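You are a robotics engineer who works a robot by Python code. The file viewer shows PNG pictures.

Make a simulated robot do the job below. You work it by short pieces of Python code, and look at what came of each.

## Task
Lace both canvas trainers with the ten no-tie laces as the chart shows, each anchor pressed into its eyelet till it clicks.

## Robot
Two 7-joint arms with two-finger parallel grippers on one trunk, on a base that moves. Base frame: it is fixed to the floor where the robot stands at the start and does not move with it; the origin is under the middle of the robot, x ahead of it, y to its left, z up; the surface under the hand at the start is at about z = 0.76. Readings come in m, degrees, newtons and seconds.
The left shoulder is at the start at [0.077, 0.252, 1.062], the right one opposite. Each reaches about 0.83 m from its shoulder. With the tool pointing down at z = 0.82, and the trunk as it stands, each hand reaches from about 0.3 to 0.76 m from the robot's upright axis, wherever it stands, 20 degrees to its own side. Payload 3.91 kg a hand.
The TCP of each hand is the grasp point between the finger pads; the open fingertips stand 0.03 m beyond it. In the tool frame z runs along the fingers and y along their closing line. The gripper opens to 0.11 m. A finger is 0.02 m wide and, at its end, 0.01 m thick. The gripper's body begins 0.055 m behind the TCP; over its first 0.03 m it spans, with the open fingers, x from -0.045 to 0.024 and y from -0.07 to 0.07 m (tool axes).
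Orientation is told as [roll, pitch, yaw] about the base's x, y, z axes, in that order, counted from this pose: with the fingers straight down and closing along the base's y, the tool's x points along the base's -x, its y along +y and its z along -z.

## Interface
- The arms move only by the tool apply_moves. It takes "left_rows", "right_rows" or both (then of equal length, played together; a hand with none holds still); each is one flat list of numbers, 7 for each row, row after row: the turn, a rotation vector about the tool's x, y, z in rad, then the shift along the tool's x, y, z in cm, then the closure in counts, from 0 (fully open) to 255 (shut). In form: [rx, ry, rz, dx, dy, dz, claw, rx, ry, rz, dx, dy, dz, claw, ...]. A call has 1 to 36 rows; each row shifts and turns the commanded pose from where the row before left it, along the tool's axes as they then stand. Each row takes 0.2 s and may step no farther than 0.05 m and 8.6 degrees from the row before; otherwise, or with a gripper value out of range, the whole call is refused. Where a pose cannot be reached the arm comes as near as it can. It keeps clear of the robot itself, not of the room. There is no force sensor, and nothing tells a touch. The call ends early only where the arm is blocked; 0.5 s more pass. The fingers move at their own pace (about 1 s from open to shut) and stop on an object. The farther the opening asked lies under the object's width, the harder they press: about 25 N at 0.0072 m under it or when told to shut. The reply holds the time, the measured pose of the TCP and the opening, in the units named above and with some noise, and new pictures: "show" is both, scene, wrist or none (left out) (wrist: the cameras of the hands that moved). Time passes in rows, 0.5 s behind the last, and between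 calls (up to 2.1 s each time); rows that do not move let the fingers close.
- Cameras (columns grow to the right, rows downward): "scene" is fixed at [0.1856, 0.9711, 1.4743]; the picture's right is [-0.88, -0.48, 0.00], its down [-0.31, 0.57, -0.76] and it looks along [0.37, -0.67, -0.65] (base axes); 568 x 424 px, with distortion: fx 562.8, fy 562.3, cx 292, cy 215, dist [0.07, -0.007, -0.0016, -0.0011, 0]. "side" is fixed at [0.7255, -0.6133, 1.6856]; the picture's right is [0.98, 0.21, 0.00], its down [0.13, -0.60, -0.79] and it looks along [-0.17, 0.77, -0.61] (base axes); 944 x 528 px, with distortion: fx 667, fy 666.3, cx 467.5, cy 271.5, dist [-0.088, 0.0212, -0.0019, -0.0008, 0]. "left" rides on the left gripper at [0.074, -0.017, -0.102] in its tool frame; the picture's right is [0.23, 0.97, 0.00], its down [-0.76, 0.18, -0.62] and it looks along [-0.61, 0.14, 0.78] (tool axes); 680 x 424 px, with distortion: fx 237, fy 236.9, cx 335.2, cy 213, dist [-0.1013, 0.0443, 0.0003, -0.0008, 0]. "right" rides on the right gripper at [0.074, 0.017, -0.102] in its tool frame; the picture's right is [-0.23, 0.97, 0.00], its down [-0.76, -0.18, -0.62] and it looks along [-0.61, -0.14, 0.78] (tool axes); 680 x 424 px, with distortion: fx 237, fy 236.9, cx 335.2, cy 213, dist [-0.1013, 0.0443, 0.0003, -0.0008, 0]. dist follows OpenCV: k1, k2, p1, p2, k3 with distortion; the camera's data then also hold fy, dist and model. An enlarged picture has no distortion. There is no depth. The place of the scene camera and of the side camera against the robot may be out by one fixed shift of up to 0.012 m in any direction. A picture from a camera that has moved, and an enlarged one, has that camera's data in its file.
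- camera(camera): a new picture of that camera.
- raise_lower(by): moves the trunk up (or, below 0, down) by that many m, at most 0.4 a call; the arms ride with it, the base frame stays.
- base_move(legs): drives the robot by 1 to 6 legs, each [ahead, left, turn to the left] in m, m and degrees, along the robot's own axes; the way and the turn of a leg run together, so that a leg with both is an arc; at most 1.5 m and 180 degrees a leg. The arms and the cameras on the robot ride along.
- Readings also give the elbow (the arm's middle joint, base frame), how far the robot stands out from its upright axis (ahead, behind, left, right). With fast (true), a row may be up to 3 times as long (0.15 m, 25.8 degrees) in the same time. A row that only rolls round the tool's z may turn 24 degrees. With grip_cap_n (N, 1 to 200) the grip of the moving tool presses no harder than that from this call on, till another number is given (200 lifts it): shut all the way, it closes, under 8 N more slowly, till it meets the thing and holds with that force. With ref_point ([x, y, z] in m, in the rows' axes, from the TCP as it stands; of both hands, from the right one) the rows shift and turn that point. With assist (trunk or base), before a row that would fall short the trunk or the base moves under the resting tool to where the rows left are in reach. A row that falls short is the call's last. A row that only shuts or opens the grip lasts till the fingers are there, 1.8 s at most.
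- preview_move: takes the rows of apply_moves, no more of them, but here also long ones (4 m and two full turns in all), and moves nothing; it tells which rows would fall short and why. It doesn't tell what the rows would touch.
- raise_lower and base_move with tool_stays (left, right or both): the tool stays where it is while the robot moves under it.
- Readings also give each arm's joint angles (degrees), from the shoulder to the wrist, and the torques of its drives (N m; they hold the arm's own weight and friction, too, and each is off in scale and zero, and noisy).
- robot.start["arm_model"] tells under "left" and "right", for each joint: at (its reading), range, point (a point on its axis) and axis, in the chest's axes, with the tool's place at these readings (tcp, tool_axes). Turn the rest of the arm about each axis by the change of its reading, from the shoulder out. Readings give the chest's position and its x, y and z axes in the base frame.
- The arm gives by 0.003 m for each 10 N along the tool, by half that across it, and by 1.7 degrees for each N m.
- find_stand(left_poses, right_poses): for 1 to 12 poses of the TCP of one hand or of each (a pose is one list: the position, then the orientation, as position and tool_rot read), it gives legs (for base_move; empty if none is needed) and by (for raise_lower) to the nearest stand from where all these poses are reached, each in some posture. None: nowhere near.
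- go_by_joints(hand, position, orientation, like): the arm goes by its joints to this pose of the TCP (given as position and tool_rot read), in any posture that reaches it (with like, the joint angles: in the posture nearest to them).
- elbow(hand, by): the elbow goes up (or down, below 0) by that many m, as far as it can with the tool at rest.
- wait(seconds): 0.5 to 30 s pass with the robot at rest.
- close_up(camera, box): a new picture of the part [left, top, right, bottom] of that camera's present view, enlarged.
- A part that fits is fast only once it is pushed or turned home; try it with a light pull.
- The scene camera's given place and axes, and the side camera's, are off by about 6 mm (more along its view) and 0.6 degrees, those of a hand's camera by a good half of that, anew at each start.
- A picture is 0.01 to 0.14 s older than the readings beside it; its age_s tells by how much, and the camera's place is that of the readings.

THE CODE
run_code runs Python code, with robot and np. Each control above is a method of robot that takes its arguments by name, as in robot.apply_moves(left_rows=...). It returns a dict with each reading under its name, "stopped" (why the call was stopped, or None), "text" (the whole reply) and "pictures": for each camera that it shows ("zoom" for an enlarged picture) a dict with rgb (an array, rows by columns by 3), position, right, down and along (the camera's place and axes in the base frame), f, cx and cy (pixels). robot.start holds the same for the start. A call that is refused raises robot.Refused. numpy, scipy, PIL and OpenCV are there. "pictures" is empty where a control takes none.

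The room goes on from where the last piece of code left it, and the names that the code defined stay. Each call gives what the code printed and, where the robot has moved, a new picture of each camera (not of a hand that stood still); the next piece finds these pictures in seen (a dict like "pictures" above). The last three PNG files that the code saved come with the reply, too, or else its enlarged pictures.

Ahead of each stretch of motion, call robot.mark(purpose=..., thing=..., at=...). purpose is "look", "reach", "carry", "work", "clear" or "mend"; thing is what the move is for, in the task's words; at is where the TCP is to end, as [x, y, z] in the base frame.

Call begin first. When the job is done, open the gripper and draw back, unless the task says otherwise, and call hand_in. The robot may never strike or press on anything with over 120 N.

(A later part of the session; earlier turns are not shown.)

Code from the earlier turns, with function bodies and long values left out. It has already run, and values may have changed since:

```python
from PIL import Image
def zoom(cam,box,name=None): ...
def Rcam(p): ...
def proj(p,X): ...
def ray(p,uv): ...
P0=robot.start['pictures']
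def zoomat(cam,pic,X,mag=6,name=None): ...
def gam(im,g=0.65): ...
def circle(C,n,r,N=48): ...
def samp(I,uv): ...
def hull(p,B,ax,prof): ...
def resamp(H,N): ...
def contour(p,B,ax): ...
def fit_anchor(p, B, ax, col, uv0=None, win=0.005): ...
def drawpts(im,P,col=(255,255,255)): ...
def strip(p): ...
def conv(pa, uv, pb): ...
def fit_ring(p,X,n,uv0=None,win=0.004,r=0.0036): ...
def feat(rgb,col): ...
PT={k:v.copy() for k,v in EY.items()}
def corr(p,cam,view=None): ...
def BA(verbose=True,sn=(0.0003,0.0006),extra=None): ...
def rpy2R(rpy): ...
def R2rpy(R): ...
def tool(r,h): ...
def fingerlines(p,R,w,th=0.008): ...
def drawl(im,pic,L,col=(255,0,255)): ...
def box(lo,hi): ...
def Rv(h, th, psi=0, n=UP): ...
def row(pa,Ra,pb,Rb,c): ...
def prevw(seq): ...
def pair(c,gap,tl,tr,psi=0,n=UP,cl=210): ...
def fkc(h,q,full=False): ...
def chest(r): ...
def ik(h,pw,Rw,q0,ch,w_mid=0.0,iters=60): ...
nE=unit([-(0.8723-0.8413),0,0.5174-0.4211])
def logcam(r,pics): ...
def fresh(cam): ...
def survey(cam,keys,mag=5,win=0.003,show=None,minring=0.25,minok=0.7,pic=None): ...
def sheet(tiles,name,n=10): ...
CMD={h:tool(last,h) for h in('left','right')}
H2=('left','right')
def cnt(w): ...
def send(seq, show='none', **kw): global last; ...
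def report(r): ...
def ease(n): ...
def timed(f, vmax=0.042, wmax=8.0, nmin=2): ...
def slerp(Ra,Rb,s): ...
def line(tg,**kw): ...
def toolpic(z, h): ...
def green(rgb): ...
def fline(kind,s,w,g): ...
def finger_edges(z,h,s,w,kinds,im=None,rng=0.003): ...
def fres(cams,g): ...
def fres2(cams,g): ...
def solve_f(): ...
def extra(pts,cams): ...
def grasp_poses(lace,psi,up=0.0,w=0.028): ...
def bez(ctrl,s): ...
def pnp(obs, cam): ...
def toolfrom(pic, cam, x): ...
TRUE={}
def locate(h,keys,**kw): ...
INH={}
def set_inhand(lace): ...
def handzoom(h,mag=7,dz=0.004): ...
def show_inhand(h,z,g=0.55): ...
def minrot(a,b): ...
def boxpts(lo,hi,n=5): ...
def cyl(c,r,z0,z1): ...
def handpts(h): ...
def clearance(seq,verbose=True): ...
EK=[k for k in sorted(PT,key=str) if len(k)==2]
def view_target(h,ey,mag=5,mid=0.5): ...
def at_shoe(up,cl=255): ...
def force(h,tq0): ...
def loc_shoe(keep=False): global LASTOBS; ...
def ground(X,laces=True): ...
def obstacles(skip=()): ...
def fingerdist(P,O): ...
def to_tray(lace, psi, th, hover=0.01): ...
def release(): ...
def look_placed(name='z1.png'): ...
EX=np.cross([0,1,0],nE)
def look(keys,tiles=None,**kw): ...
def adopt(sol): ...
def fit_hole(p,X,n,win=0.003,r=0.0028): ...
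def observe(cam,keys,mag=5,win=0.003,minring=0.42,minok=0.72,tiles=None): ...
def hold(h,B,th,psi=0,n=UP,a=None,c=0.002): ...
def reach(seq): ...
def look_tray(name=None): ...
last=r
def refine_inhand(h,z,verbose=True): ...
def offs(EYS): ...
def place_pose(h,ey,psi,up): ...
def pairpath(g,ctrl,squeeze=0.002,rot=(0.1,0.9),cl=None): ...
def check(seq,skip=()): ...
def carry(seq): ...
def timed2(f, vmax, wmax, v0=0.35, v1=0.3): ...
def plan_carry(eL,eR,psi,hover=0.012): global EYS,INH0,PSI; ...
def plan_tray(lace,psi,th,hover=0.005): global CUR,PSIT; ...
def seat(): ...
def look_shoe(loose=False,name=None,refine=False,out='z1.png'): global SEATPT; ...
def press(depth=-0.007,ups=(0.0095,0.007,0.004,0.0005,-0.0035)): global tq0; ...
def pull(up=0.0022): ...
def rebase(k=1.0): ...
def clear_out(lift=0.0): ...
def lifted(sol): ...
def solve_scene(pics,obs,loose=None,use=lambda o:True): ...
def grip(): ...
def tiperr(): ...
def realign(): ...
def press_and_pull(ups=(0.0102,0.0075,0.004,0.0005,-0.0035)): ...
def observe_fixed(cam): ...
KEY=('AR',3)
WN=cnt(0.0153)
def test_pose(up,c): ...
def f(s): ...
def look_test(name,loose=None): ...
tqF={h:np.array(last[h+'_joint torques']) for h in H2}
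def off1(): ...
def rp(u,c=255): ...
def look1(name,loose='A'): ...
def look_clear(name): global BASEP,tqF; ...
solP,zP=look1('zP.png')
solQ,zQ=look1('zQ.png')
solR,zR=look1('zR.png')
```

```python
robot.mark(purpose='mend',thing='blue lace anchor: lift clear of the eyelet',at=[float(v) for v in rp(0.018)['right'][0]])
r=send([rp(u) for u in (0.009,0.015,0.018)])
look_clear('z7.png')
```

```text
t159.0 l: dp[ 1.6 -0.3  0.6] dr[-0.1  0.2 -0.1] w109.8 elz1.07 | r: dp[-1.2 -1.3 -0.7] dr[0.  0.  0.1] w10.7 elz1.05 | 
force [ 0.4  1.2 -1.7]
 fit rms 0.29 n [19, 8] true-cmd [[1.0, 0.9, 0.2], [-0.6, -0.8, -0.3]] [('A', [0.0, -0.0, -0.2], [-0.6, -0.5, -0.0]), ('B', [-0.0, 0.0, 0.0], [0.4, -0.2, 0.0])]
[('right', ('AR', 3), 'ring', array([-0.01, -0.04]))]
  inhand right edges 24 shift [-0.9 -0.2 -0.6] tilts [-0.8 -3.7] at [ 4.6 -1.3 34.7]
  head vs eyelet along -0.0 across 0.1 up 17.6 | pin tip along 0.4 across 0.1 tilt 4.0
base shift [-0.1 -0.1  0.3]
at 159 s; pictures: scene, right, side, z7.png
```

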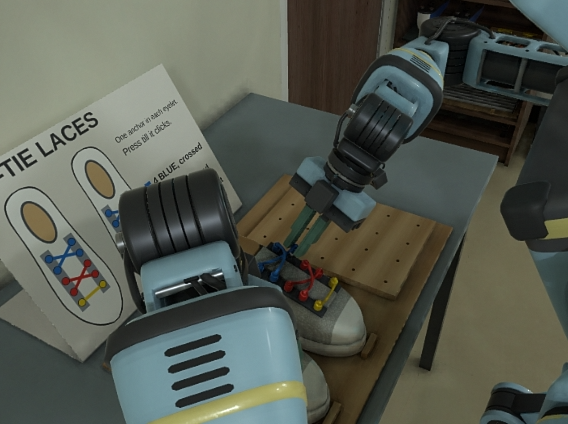

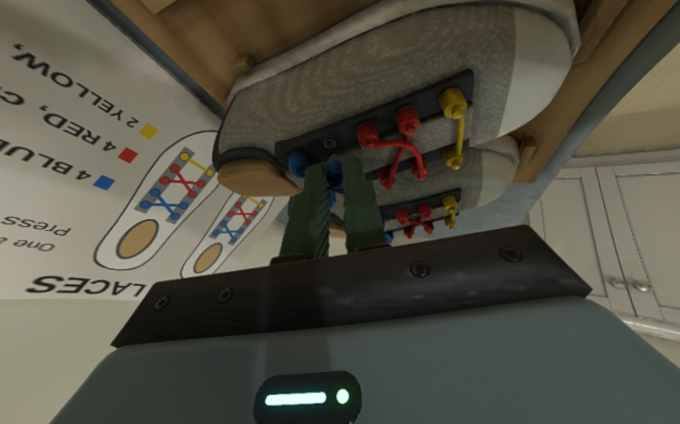

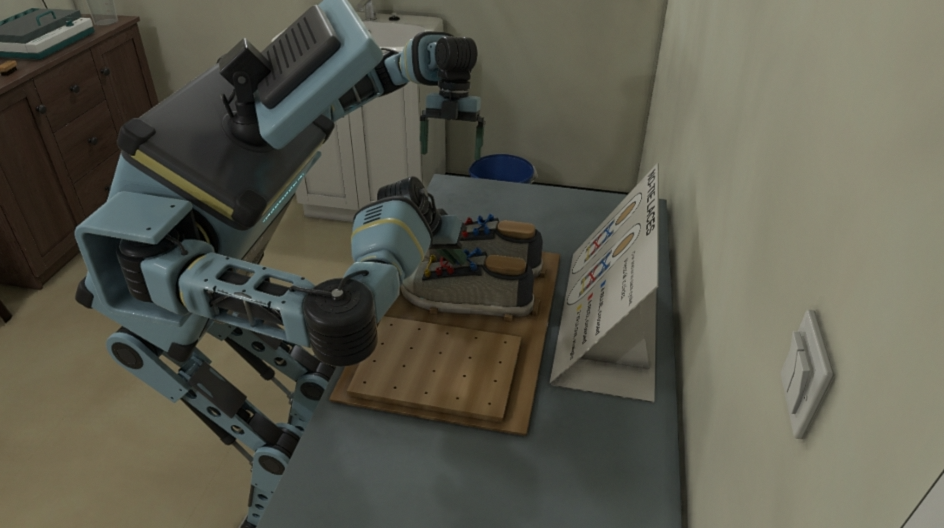

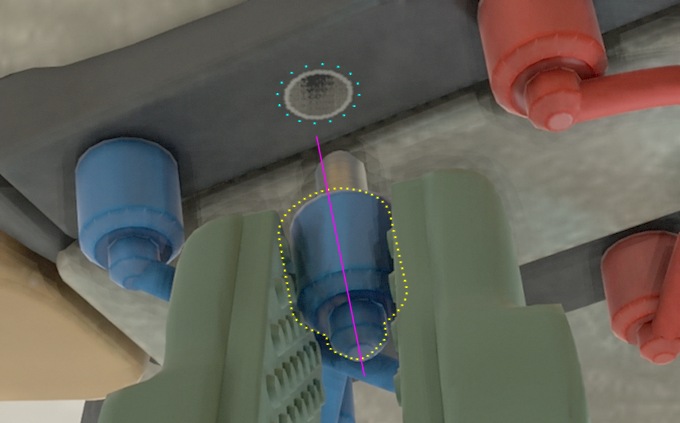

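```python
p,R=TRUE['right']
INH0['right']=(np.array([0.0045,0.0003,0.0347]),R.T@nE); INH['right']=INH0['right']
B,ax=INH['right']; E=R.T@(PT[KEY]-p)
z=zoomat('right',toolpic(P0['right'],'right'),(B+ax*0.017+E)/2,6)
im0=show_inhand('right',z); drawpts(im0,proj(toolpic(z,'right'),circle(E,R.T@nE,0.0046,16)),(0,255,255)); off1()
keepI=INH['right']
refine_inhand('right',z)
im=show_inhand('right',z); drawpts(im,proj(toolpic(z,'right'),circle(E,R.T@nE,0.0046,16)),(0,255,255)); Image.fromarray(np.vstack([im0,im])).save('z6.png'); off1()
```

```text
head vs eyelet along -1.6 across 0.5 up 17.6 | pin tip along -1.6 across 0.5 tilt 0.0
  inhand right edges 33 shift [-0.5  0.  -0.2] tilts [0.  0.8] at [ 4.   0.4 34.5]
  head vs eyelet along -1.7 across 0.9 up 18.0 | pin tip along -1.7 across 0.9 tilt 0.8
at 159 s; pictures: z6.png
```

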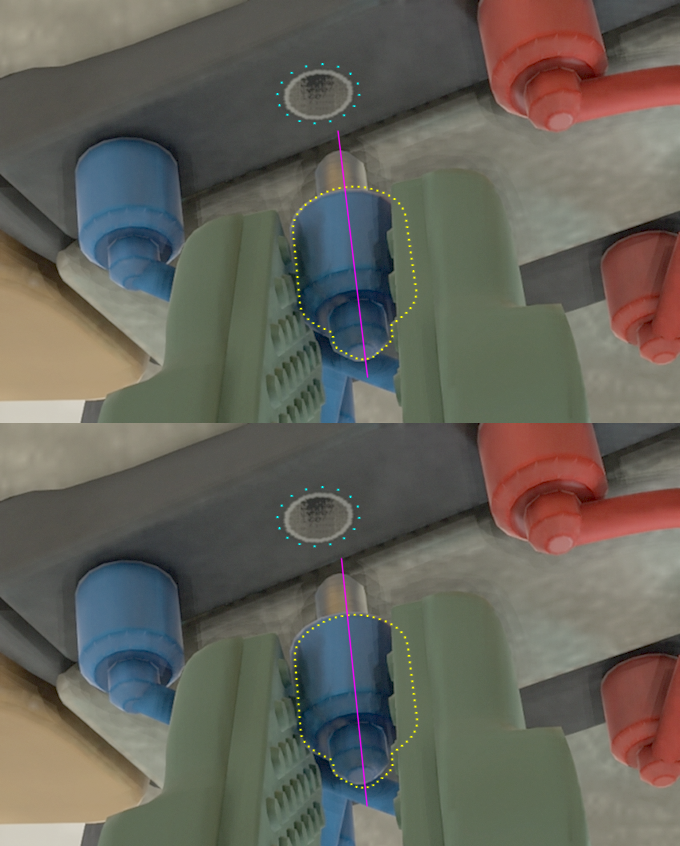

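```python
INH['right']=(np.array([0.0043,0.0001,0.0346]),R.T@nE); INH0['right']=INH['right']
p,R=TRUE['right']; B,ax=INH['right']; d=p+R@B-PT[KEY]; BASEP=CMD['right'][0]-d; off1()
robot.mark(purpose='work',thing='anchor of the blue lace: press home',at=[float(v) for v in rp(0)['right'][0]])
r=send([rp(u) for u in (0.015,0.0115,0.008,0.004,0.0,-0.005,-0.010,-0.010,-0.005,-0.002)])
def look1(name,loose='A'):
    pics,obs=look({'left':EK,'right':[k for k in EK if k[0][0]=='A' and k!=KEY]},None,win=0.004,minok=0.68); sol=solve_scene(pics,obs,loose=loose,use=lambda o:o['key']!=KEY)
    p,R=TRUE['right']; En=sol['move']['A'](PT[KEY]); E=R.T@(En-p)
    INH['right']=INH0['right']; B,ax=INH['right']
    z=zoomat('right',toolpic(P0['right'],'right'),B+ax*0.007,6); refine_inhand('right',z)
    B,ax=INH['right']; d=p+R@B-En
    print(f'  eyelet in tool {(E*1000).round(1)}; head vs eyelet along {d@EX*1000:.1f} across {d[1]*1000:.1f} up {d@nE*1000:.1f}; eyelet lifted {(En-PT[KEY])@nE*1000:.1f}; force',force('right',tqF),'w',last['right_width'])
    z=zoom('right',[278,132,392,203]); Image.fromarray(gam(z['rgb'],0.55)).save(name); return sol,z
solP4,zP4=look1('zP.png')
```

```text
head vs eyelet along -1.4 across 0.6 up 17.8 | pin tip along -1.4 across 0.6 tilt 0.0
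t161.2 l: dp[-0.4 -0.   0.2] dr[ 0.   0.2 -0.1] w109.8 elz1.07 | r: dp[-0.6 -1.3 -0. ] dr[ 0.2 -0.2  0. ] w10.8 elz1.05 | 
 fit rms 0.23 n [19, 6] true-cmd [[0.1, 1.1, -0.3], [-1.2, -0.9, -0.8]] [('A', [0.4, 0.2, -0.2], [-0.3, -1.4, -0.9]), ('B', [-0.0, 0.0, -0.0], [-0.7, -0.0, 0.0])]
  inhand right edges 31 shift [-0.1  0.1 -0.1] tilts [0.3 0.2] at [ 4.2  0.2 34.5]
  eyelet in tool [ 5.1 -0.1 32.8]; head vs eyelet along -0.0 across 1.6 up -1.2; eyelet lifted -1.0; force [ 1.4  0.4 -1.7] w 0.0108
at 161 s; pictures: scene, right, side, zP.png
```

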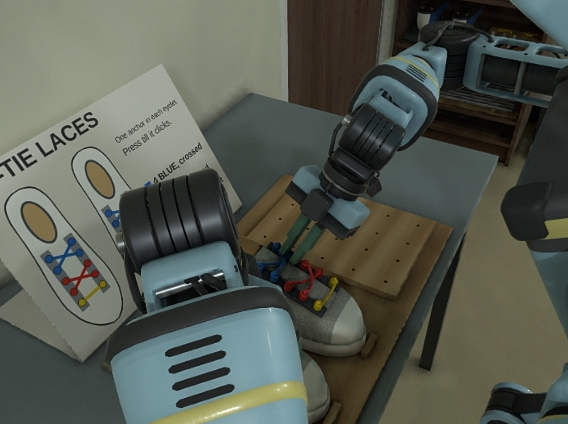

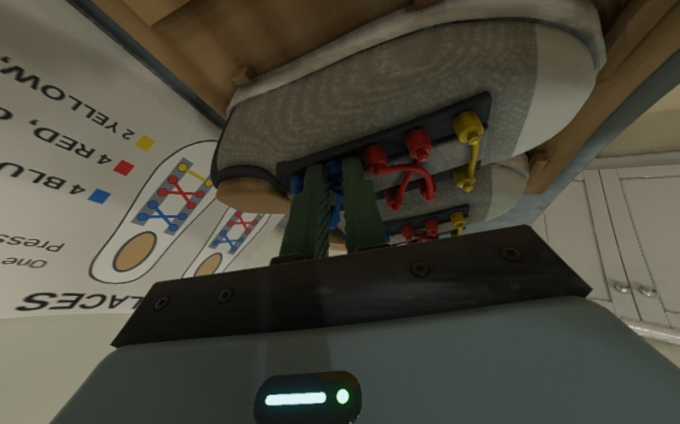

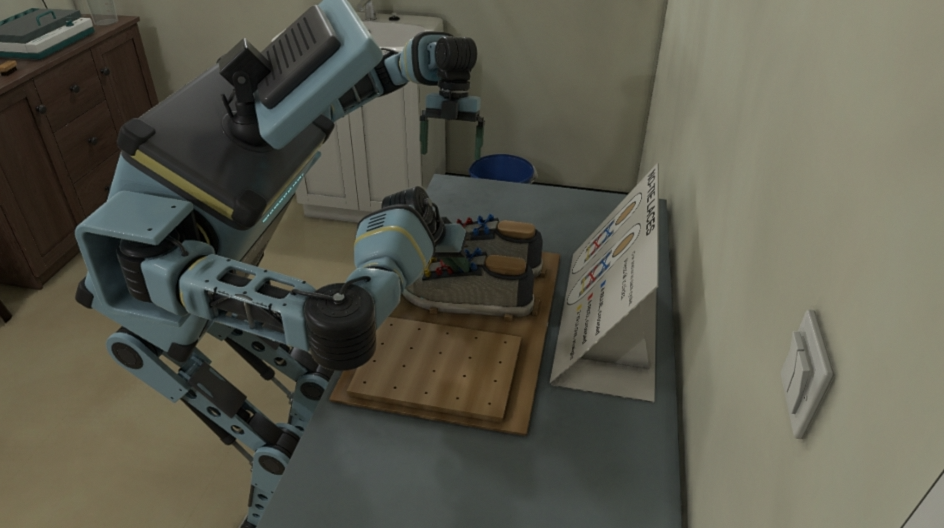

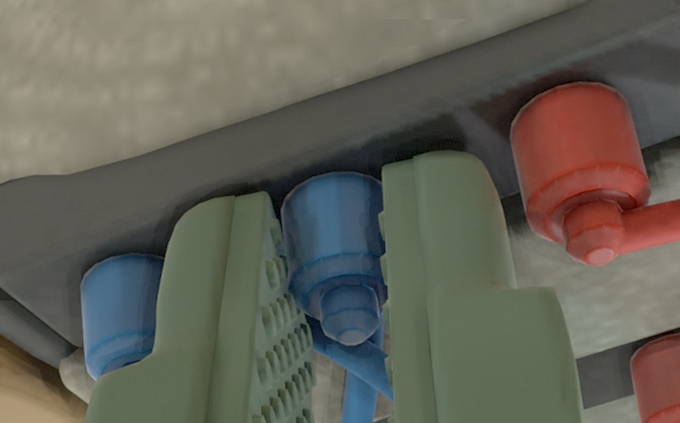

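```python
robot.mark(purpose='work',thing='anchor of the blue lace: light pull',at=[float(v) for v in rp(0.0005)['right'][0]])
r=send([rp(0.0005)])
solQ4,zQ4=look1('zQ.png')
Image.fromarray(np.vstack([gam(zP4['rgb'],0.55),gam(zQ4['rgb'],0.55)])).save('zPQ.png')
```

```text
t161.8 l: dp[-0.2  0.3  0.3] dr[-0.1  0.1 -0. ] w109.8 elz1.07 | r: dp[-0.8 -1.1  0.2] dr[0.2 0.  0.1] w10.8 elz1.05 | 
 fit rms 0.23 n [19, 6] true-cmd [[0.5, 1.4, -0.2], [-0.1, -0.6, -2.5]] [('A', [0.3, 0.2, -0.2], [0.0, -1.6, -1.1]), ('B', [-0.0, 0.0, -0.0], [-0.5, 0.1, 0.0])]
  inhand right edges 31 shift [-0.2  0.1 -0.1] tilts [0.1 0.1] at [ 4.1  0.2 34.5]
  eyelet in tool [ 5.8 -0.2 33.3]; head vs eyelet along 0.0 across 2.1 up -0.4; eyelet lifted -1.3; force [ 2.6 -1.5  2.3] w 0.0108
at 162 s; pictures: scene, side, zQ.png, zPQ.png
```

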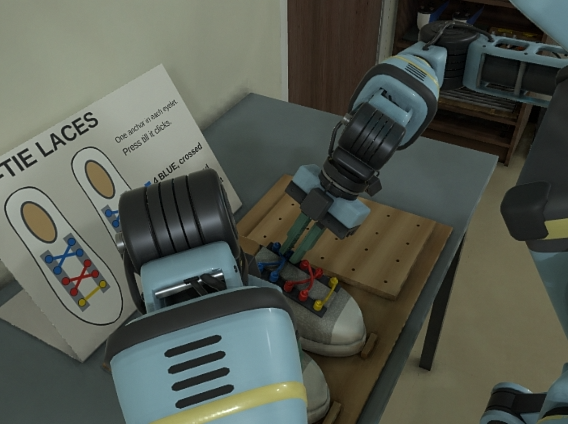

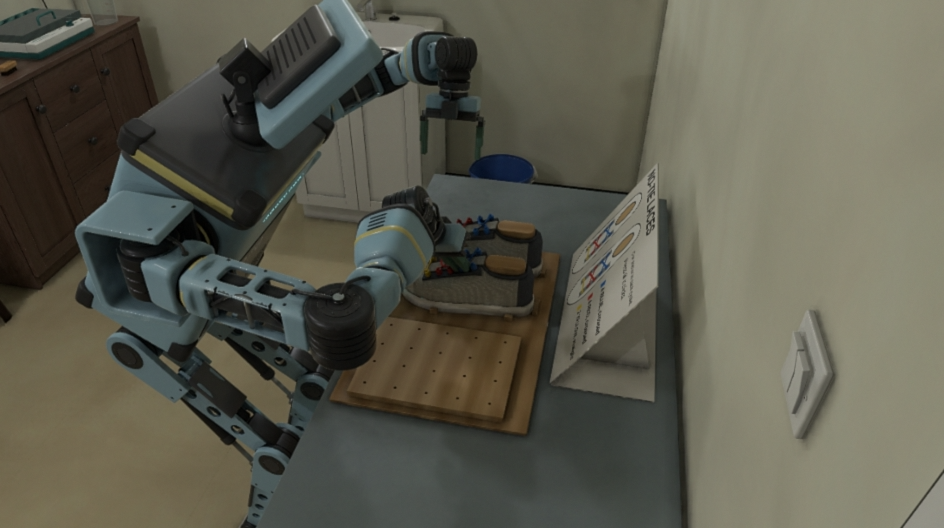

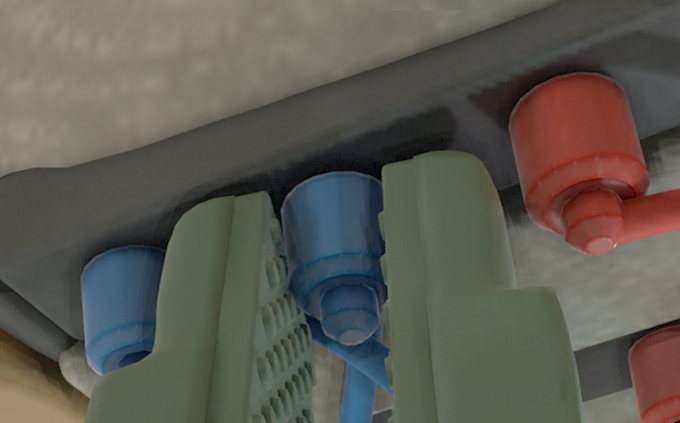

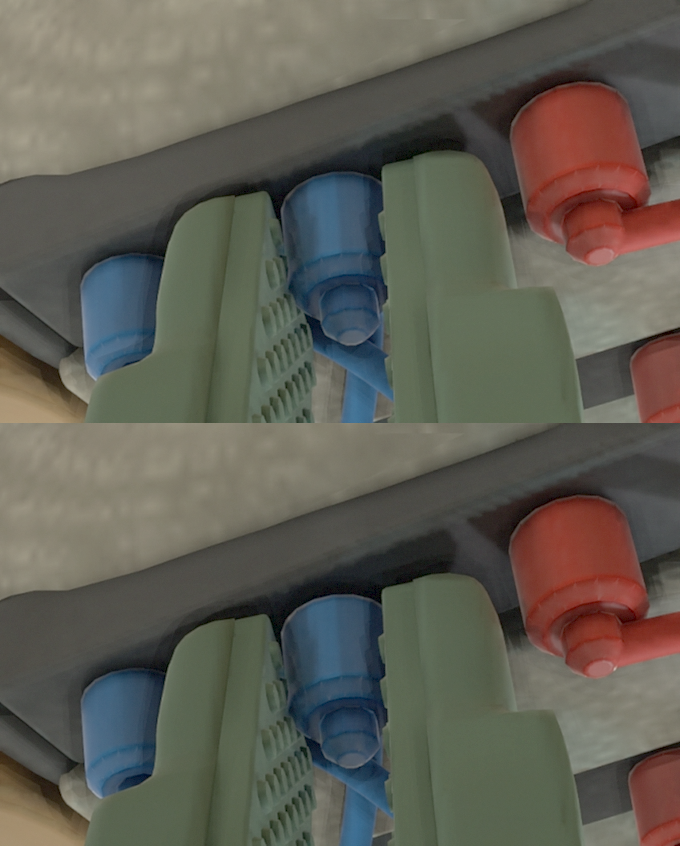

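```python
robot.mark(purpose='work',thing='anchor of the blue lace: press home',at=[float(v) for v in rp(0)['right'][0]])
r=send([rp(u) for u in (-0.004,-0.008,-0.008,-0.003)])
solP5,zP5=look1('zP.png')
robot.mark(purpose='clear',thing='blue lace',at=[float(v) for v in rp(0.03)['right'][0]])
r=send([rp(-0.003,WN)]+[rp(u,WN) for u in (0.003,0.013,0.024,0.03)])
T=[]; pics,obs=look({'left':EK,'right':EK},T,win=0.004,minok=0.68); solH=solve_scene(pics,obs,use=lambda o:o['key']!=KEY)
print([(o['cam'][0],''.join(map(str,o['key'])),rr.round(1).tolist()) for o,rr in zip(obs,solH['res'])])
z=zoom('right',[265,95,495,238]); Image.fromarray(gam(z['rgb'],0.55)).save('zH.png')
```

```text
t162.8 l: dp[-0.7 -0.2  0.3] dr[-0.   0.1 -0. ] w109.8 elz1.07 | r: dp[-2.4 -1.1  1.4] dr[ 0.3 -0.1  0.1] w10.8 elz1.05 | 
 fit rms 0.23 n [19, 6] true-cmd [[-0.1, 0.9, -0.2], [-1.1, -0.9, 0.1]] [('A', [0.3, 0.2, -0.2], [-0.2, -1.4, -1.0]), ('B', [-0.0, 0.0, -0.0], [-0.6, 0.1, 0.0])]
  inhand right edges 31 shift [-0.1  0.1 -0.1] tilts [0.3 0.4] at [ 4.2  0.2 34.5]
  eyelet in tool [ 5.2 -0.1 32.7]; head vs eyelet along 0.0 across 1.7 up -1.2; eyelet lifted -1.1; force [ 4.4  0.4 -3.5] w 0.0108
t164.4 l: dp[-0.2 -0.   0.3] dr[-0.1  0.1 -0. ] w109.8 elz1.07 | r: dp[-1.6 -0.4  0.1] dr[0.3 0.  0.1] w15.4 elz1.06 | 
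 fit rms 0.23 n [19, 13] true-cmd [[0.5, 1.0, -0.1], [-1.2, -0.8, 0.2]] [('A', [0.0, -0.0, -0.1], [0.1, -0.6, -0.0]), ('B', [-0.0, 0.0, -0.0], [-0.5, -0.3, 0.0])]
[('l', 'AL0', [-0.1, 0.1]), ('l', 'AL1', [-0.2, -0.2]), ('l', 'AL2', [-0.1, 0.1]), ('l', 'AL3', [0.0, -0.3]), ('l', 'AL4', [0.0, 0.1]), ('l', 'AR0', [0.2, -0.0]), ('l', 'AR1', [-0.2, -0.3]), ('l', 'AR2', [0.4, 0.5]), ('l', 'AR3', [-0.2, 0.5]), ('l', 'AR4', [-0.1, 0.1]), ('l', 'BL0', [0.0, 0.5]), ('l', 'BL1', [-0.1, -0.0]), ('l', 'BL2', [-0.0, 0.3]), ('l', 'BL3', [-0.2, 0.1]), ('l', 'BL4', [-0.1, 0.1]), ('l', 'BR0', [0.2, -0.3]), ('l', 'BR1', [0.0, -0.5]), ('l', 'BR2', [0.2, -0.3]), ('l', 'BR3', [0.1, -0.3]), ('l', 'BR4', [0.1, 0.2]), ('r', 'AL0', [0.1, -0.0]), ('r', 'AL1', [0.1, -0.3]), ('r', 'AL2', [-0.0, -0.2]), ('r', 'AR0', [-0.0, 0.5]), ('r', 'AR1', [0.3, 0.0]), ('r', 'AR2', [-0.4, 0.4]), ('r', 'AR3', [-0.1, 0.2]), ('r', 'AR4', [0.1, -0.2]), ('r', 'BL0', [-0.2, -0.6]), ('r', 'BL1', [0.2, -0.2]), ('r', 'BL2', [-0.0, -0.1]), ('r', 'BR0', [-0.1, 0.3]), ('r', 'BR1', [0.1, 0.1]), ('r', 'BR2', [0.0, 0.3])]
at 164 s; pictures: scene, right, side, zP.png, zH.png
```

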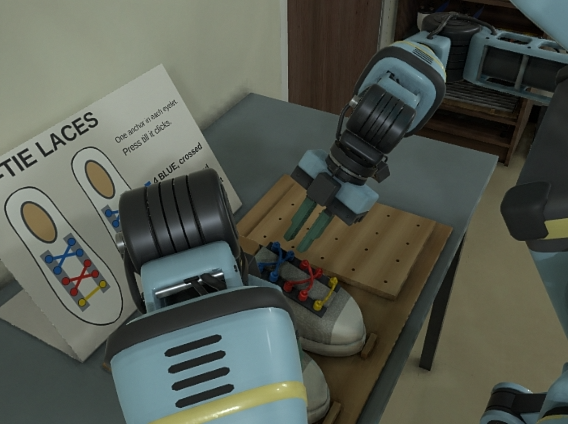

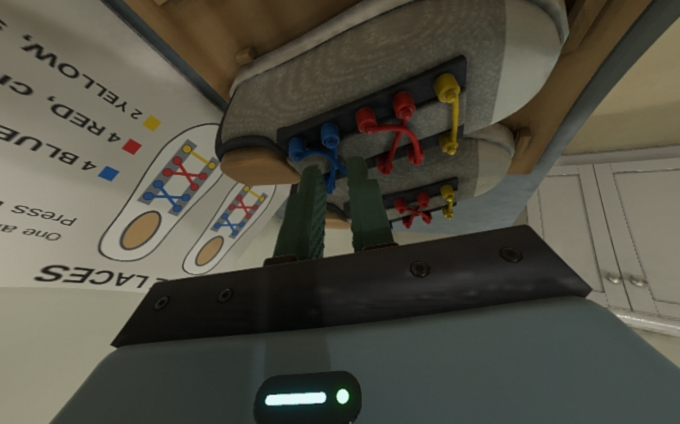

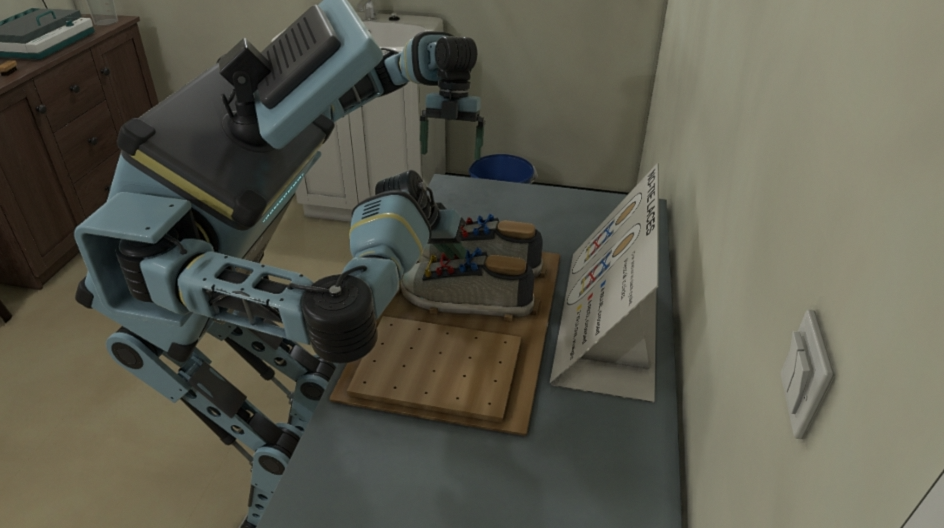

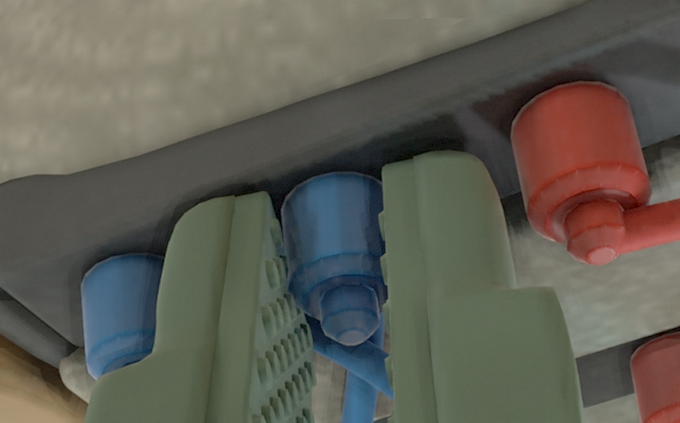

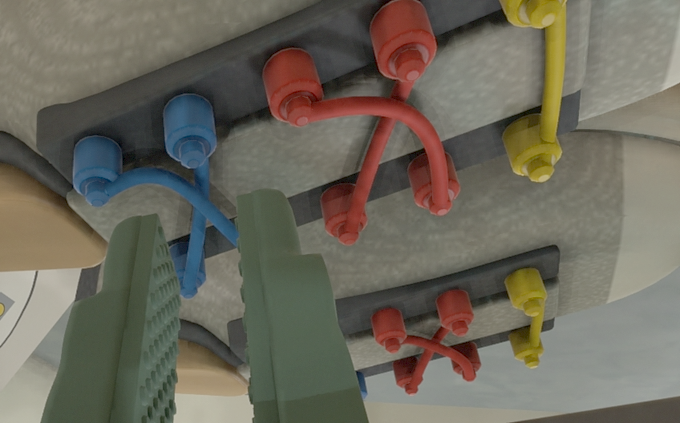

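```python
def heights(nrep=3):
    acc={}
    for it in range(nrep):
        pics,obs=look({'left':EK,'right':EK},None,win=0.004,minok=0.66); s=solve_scene(pics,obs)
        for o,rr in zip(obs,s['res']):
            acc.setdefault(o['key'],{}).setdefault(o['cam'],[]).append((rr,o))
    out={}
    for k in EK:
        if k not in acc: continue
        A=[];b=[]; txt=''
        for cam,L in acc[k].items():
            rr=np.mean([l[0] for l in L],0); o=L[0][1]; Rc=Rcam(o['pic']); v=Rc@ray(o['pic'],o['uv']); nn=v[:2]/v[2]; sc=1/np.sqrt(1+(nn**2).sum())**0.5
            J=(Rc[:2]-nn[:,None]*Rc[2])*sc
            A.append(J); b.append(-rr)
            h1=np.linalg.lstsq(J@np.array([EX,nE]).T,-rr,rcond=None)[0]; txt+=f'  {cam[0]}:up-if-centred {h1[1]:+.2f} along {h1[0]:+.2f}'
        if len(A)==2:
            d=np.linalg.lstsq(np.vstack(A),np.concatenate(b),rcond=None)[0]; txt=f'tri along {d@EX:+.2f} across {d[1]:+.2f} up {d@nE:+.2f} |'+txt
        print(''.join(map(str,k)),txt)
    return s
s=heights()
```

```text
fit rms 0.24 n [20, 14] true-cmd [[0.4, 1.0, -0.1], [-1.2, -0.8, 0.2]] [('A', [0.0, 0.0, -0.1], [0.1, -0.7, -0.0]), ('B', [-0.0, 0.0, -0.0], [-0.5, -0.3, 0.0])]
 fit rms 0.24 n [20, 14] true-cmd [[0.4, 1.0, -0.1], [-1.2, -0.8, 0.2]] [('A', [0.0, 0.0, -0.0], [0.1, -0.7, -0.0]), ('B', [-0.0, 0.0, -0.0], [-0.5, -0.3, 0.0])]
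 fit rms 0.24 n [20, 14] true-cmd [[0.4, 1.0, -0.1], [-1.2, -0.8, 0.2]] [('A', [0.0, 0.0, -0.1], [0.1, -0.7, -0.0]), ('B', [-0.0, 0.0, -0.0], [-0.5, -0.3, 0.0])]
AL0 tri along +0.07 across +0.14 up -0.05 |  l:up-if-centred -0.17 along +0.07  r:up-if-centred +0.07 along +0.09
AL1 tri along +0.20 across +0.07 up +0.24 |  l:up-if-centred +0.18 along +0.22  r:up-if-centred +0.30 along +0.18
AL2 tri along +0.06 across +0.23 up +0.10 |  l:up-if-centred -0.08 along +0.03  r:up-if-centred +0.28 along +0.06
AL3   l:up-if-centred +0.47 along +0.10
AL4   l:up-if-centred -0.01 along -0.06
AR0 tri along -0.14 across -0.39 up -0.14 |  l:up-if-centred +0.15 along -0.16  r:up-if-centred -0.63 along -0.20
AR1 tri along +0.29 across -0.30 up +0.13 |  l:up-if-centred +0.34 along +0.33  r:up-if-centred -0.21 along +0.25
AR2 tri along -0.56 across +0.06 up -0.27 |  l:up-if-centred -0.32 along -0.64  r:up-if-centred -0.21 along -0.49
AR3 tri along -0.01 across +0.18 up -0.44 |  l:up-if-centred -0.56 along +0.03  r:up-if-centred -0.23 along -0.10
AR4 tri along +0.09 across +0.17 up +0.04 |  l:up-if-centred -0.11 along +0.04  r:up-if-centred +0.25 along +0.08
BL0 tri along -0.09 across +0.84 up +0.39 |  l:up-if-centred -0.80 along -0.34  r:up-if-centred +0.74 along +0.01
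BL1 tri along +0.21 across +0.12 up +0.08 |  l:up-if-centred -0.09 along +0.14  r:up-if-centred +0.13 along +0.26
BL2 tri along -0.04 across +0.30 up -0.05 |  l:up-if-centred -0.48 along -0.12  r:up-if-centred +0.08 along +0.01
BL3   l:up-if-centred -0.36 along +0.15
BL4   l:up-if-centred -0.27 along +0.07
BR0 tri along -0.11 across -0.55 up -0.03 |  l:up-if-centred +0.58 along +0.00  r:up-if-centred -0.31 along -0.18
BR1 tri along +0.12 across -0.51 up +0.16 |  l:up-if-centred +0.72 along +0.19  r:up-if-centred -0.09 along +0.09
BR2 tri along -0.05 across -0.57 up -0.05 |  l:up-if-centred +0.57 along -0.03  r:up-if-centred -0.34 along -0.03
BR3   l:up-if-centred +0.44 along +0.03
BR4   l:up-if-centred -0.22 along -0.14
at 164 s; pictures: 2379_zoom.png, 2380_zoom.png, 2381_zoom.png
```

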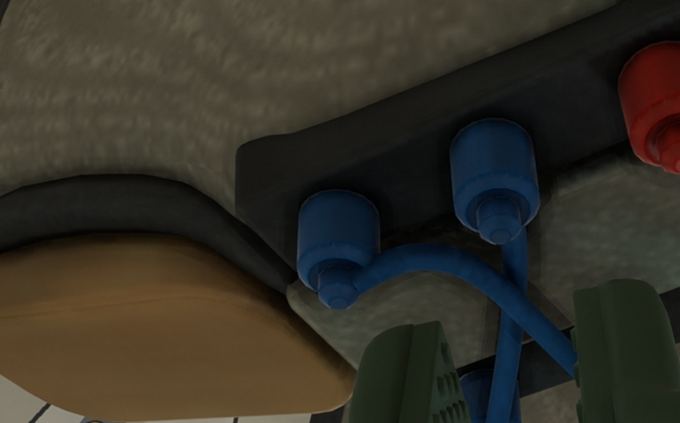

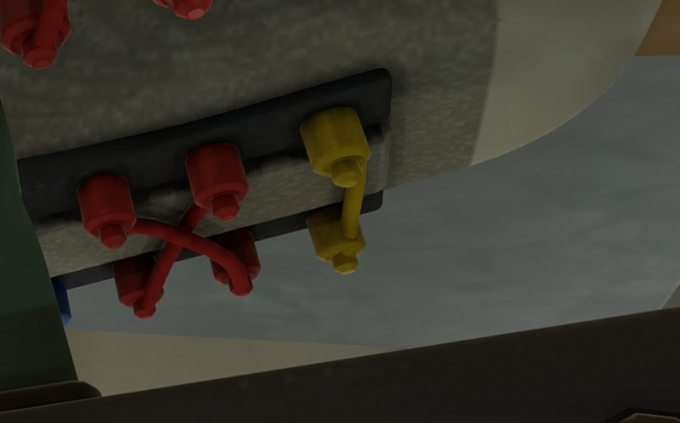

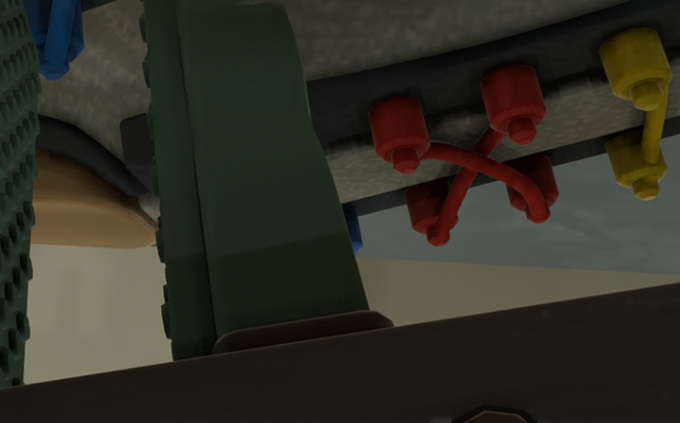

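```python
adopt(s)
KH=0.0166
def poke(h,k,up,th):
    R=Rv(h,th,0,nE); return (PT[k]+nE*(KH+up)-0.03*R[:,2],R,255)
for th in (0,4,8):
    seq=[{'right':poke('right',('A'+sd,i),-0.004,th),'left':poke('left',('B'+sd,i),-0.004,th)} for sd,i in (('R',4),('R',0),('L',0),('L',4))]
    print(th); clearance(seq); print(send(seq,preview=True)['text'])
```

```text
0
hands 23.0 cams [144. 144.] fingers [12. 12. 12. 13.]
every row is in reach
4
hands 48.0 cams [138. 139.] fingers [12. 12. 12. 12.]
every row is in reach
8
hands 69.0 cams [133. 165.] fingers [11. 11. 11. 11.]
every row is in reach
at 164 s; pictures: scene, side
```

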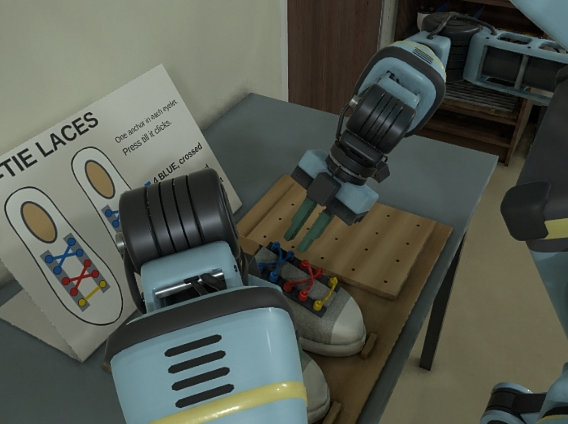

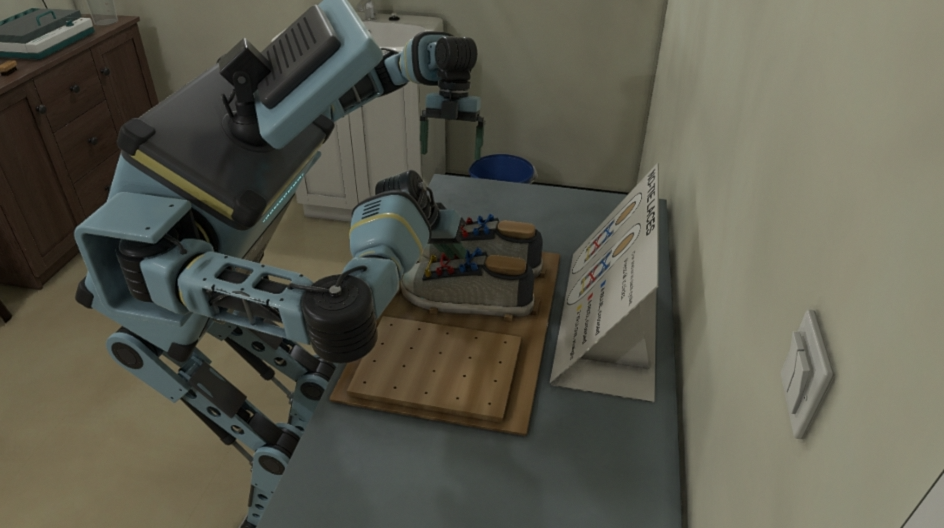

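```python
THP=5
def pk(sd,i,up): return {'right':poke('right',('A'+sd,i),up,THP),'left':poke('left',('B'+sd,i),up,THP)}
rebase()
tg=pk('R',4,0.012); a=dict(CMD)
def fpath(s):
    out={}
    for h in H2:
        c=[a[h][0],tg[h][0]+nE*(0.045 if h=='left' else 0.012),tg[h][0]]
        out[h]=(bez(c,s),slerp(a[h][1],tg[h][1],min(1,s*1.1)),255)
    return out
seq=timed(fpath,vmax=0.035,wmax=7.5); print(len(seq)); clearance(seq); print(send(seq,preview=True)['text'])
robot.mark(purpose='reach',thing='anchors: last press home',at=[float(v) for v in tg['left'][0]])
r=send(seq); assert not r['stopped']
def look_poke(sd,i,name):
    pics,obs=look({'left':EK,'right':EK},None,win=0.004,minok=0.68); so=solve_scene(pics,obs); ims=[]
    for h,sh in (('left','B'),('right','A')):
        p,R=TRUE[h]; top=so['move'][sh](PT[(sh+sd,i)])+nE*KH; d=p+R[:,2]*0.03-top
        print(f'  {h}: tip vs knob top along {d@EX*1000:.1f} across {d[1]*1000:.1f} up {d@nE*1000:.1f}')
        ims.append(gam(zoom(h,[278,122,392,193])['rgb'],0.55))
    Image.fromarray(np.vstack(ims)).save(name); return so
so=look_poke('R',4,'k0.png')
tqK={h:np.array(last[h+'_joint torques']) for h in H2}
```

```text
7
hands 55.0 cams [154. 170.] fingers [34. 35. 36. 35. 34. 32. 28.]
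every row is in reach
t166.3 l: dp[-3.1  1.5  0.6] dr[ 0.3  0.1 -0.1] w0.0 elz1.04 | r: dp[ 1.   0.5 -0.8] dr[-0.1 -0.2 -0.1] w0.0 elz1.10 | 
 fit rms 0.22 n [13, 8] true-cmd [[-2.9, 1.1, -0.8], [1.6, -0.8, -0.3]] [('A', [0.0, -0.0, -0.1], [0.1, -0.4, -0.0]), ('B', [-0.0, 0.0, 0.0], [0.1, -0.6, 0.0])]
  left: tip vs knob top along -3.1 across 1.7 up 12.2
  right: tip vs knob top along 1.4 across -0.3 up 11.3
at 166 s; pictures: scene, right, left, side, k0.png
```

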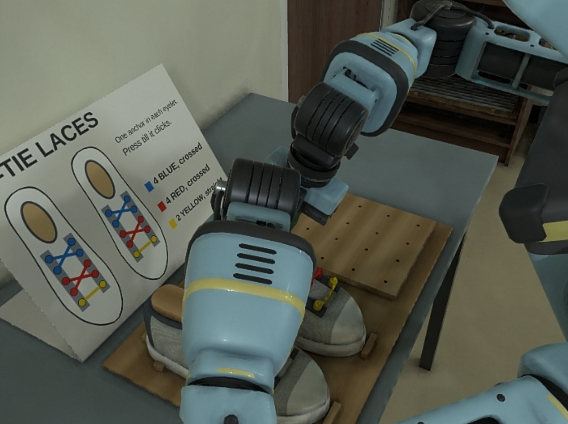

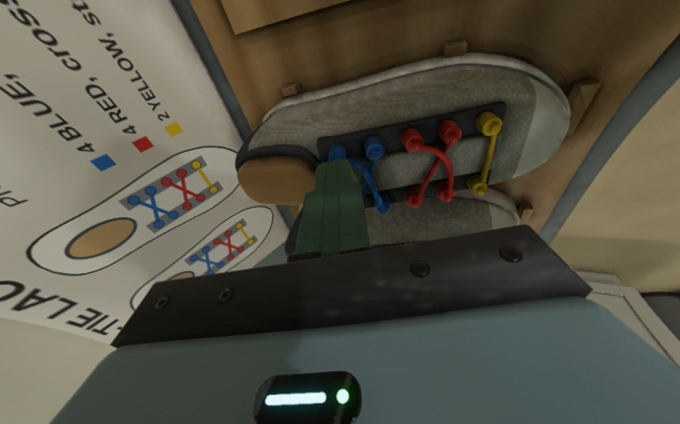

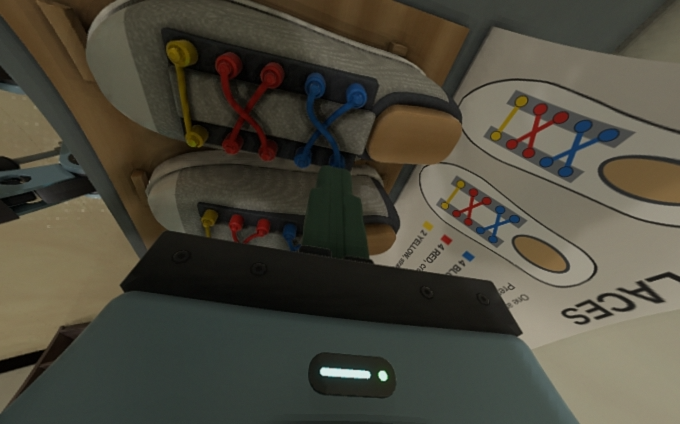

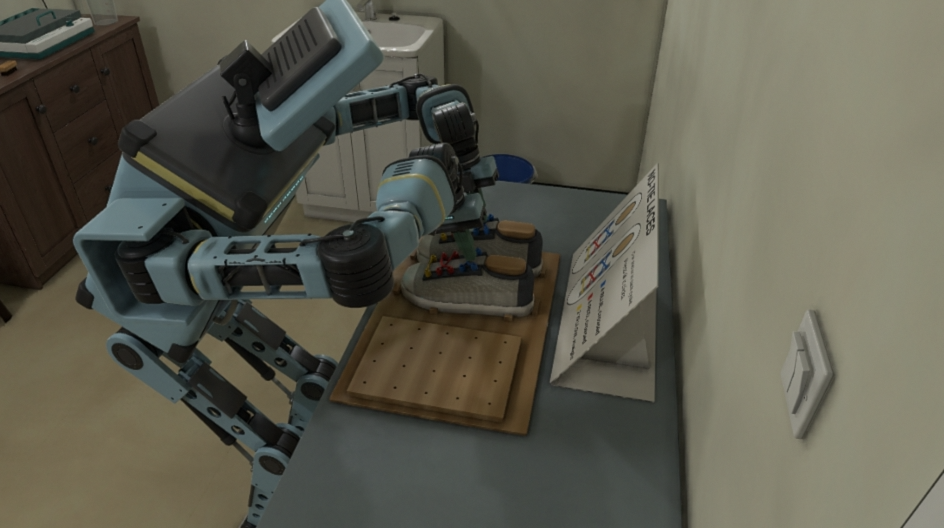

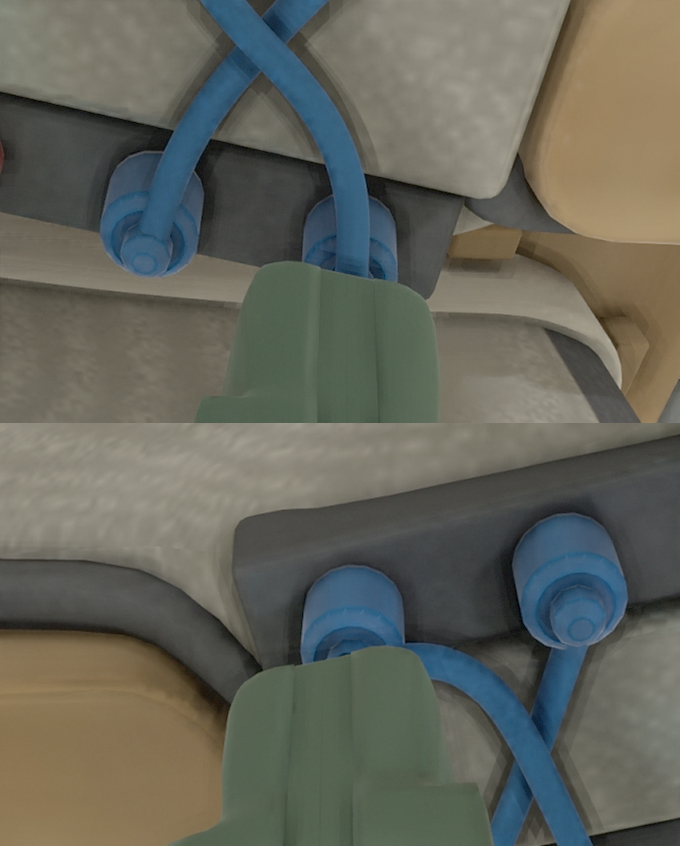

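```python
adopt(so); rebase()
robot.mark(purpose='work',thing='anchors: last press home',at=[float(v) for v in pk('R',4,0)['left'][0]])
r=send([pk('R',4,u) for u in (0.007,0.002,-0.003,-0.0075)]); assert not r['stopped']
print([force(h,tqK) for h in H2])
so=look_poke('R',4,'k1.png')
```

```text
t167.6 l: dp[-1.3 -1.1  4.8] dr[ 0.2 -0.1 -0.1] w0.0 elz1.03 | r: dp[-3.  -0.9  2.4] dr[ 0.4 -0.4  0. ] w0.0 elz1.09 | 
[array([-0.4,  0.8, -5.5]), array([ 0.1, -1. , -7. ])]
 fit rms 0.25 n [13, 8] true-cmd [[-0.3, -1.6, 4.1], [-2.5, -0.1, 2.5]] [('A', [0.0, -0.0, -0.1], [-0.1, -0.1, -0.0]), ('B', [-0.0, 0.0, -0.0], [0.1, 0.1, 0.0])]
  left: tip vs knob top along 0.9 across -1.7 up -3.5
  right: tip vs knob top along -1.3 across 0.2 up -4.3
at 168 s; pictures: scene, right, left, side, k1.png
```

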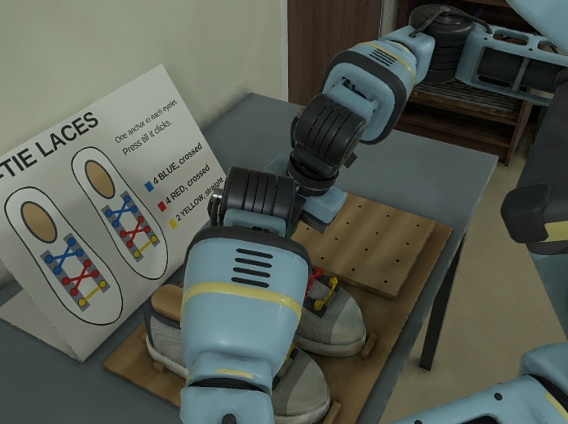

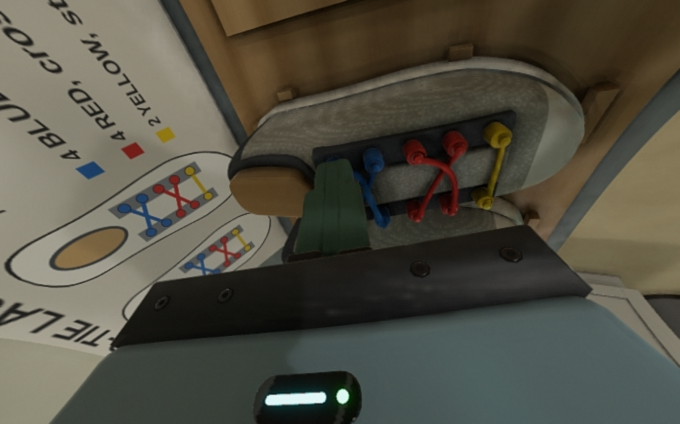

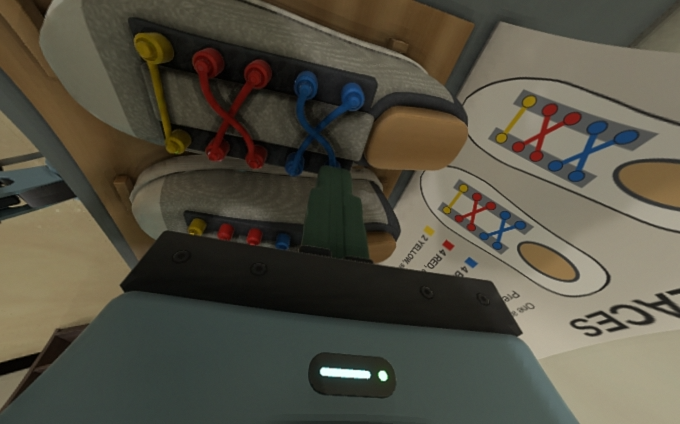

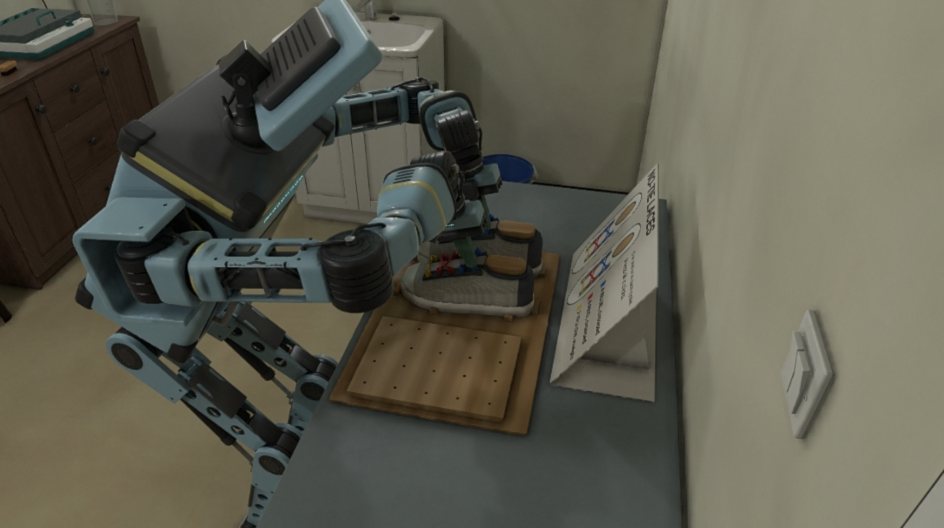

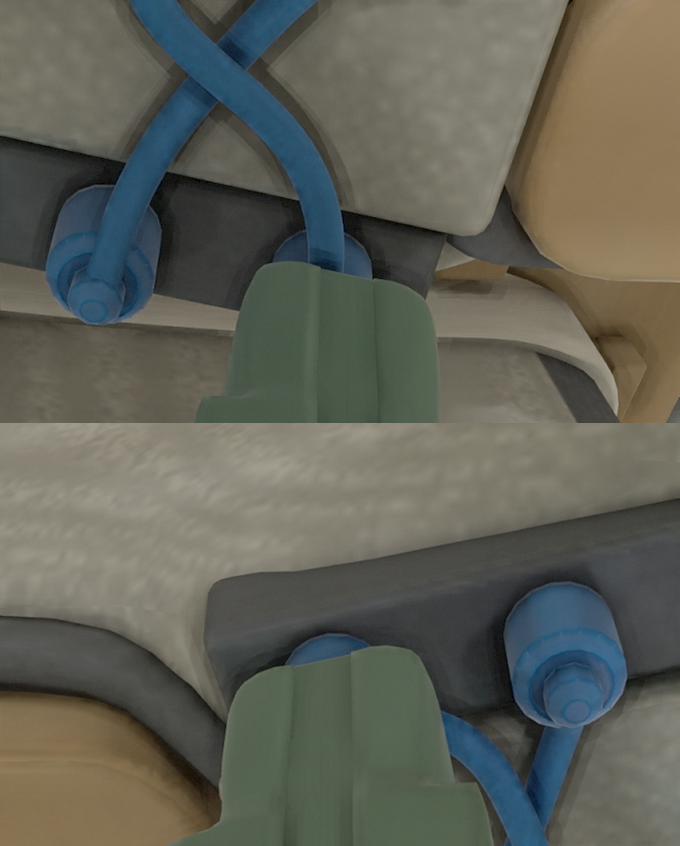

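```python
r=send([pk('R',4,-0.0125)]); assert not r['stopped']
print([force(h,tqK) for h in H2])
so=look_poke('R',4,'k1.png')
```

```text
t168.2 l: dp[-3.1 -3.2  8.1] dr[ 0.1 -0.3 -0. ] w0.0 elz1.03 | r: dp[-4.8  0.8  7.1] dr[ 0.4 -0.5  0. ] w0.0 elz1.09 | 
[array([ -0. ,   0.5, -11.1]), array([  0.9,   0.5, -15.1])]
 fit rms 0.23 n [13, 8] true-cmd [[-1.4, -1.9, 7.2], [-3.4, 0.3, 7.4]] [('A', [0.0, -0.0, 0.0], [0.1, 0.4, -0.0]), ('B', [-0.0, 0.0, 0.0], [0.2, 0.1, 0.0])]
  left: tip vs knob top along 0.8 across -2.0 up -5.2
  right: tip vs knob top along -0.8 across -0.0 up -4.3
at 168 s; pictures: scene, side, k1.png
```

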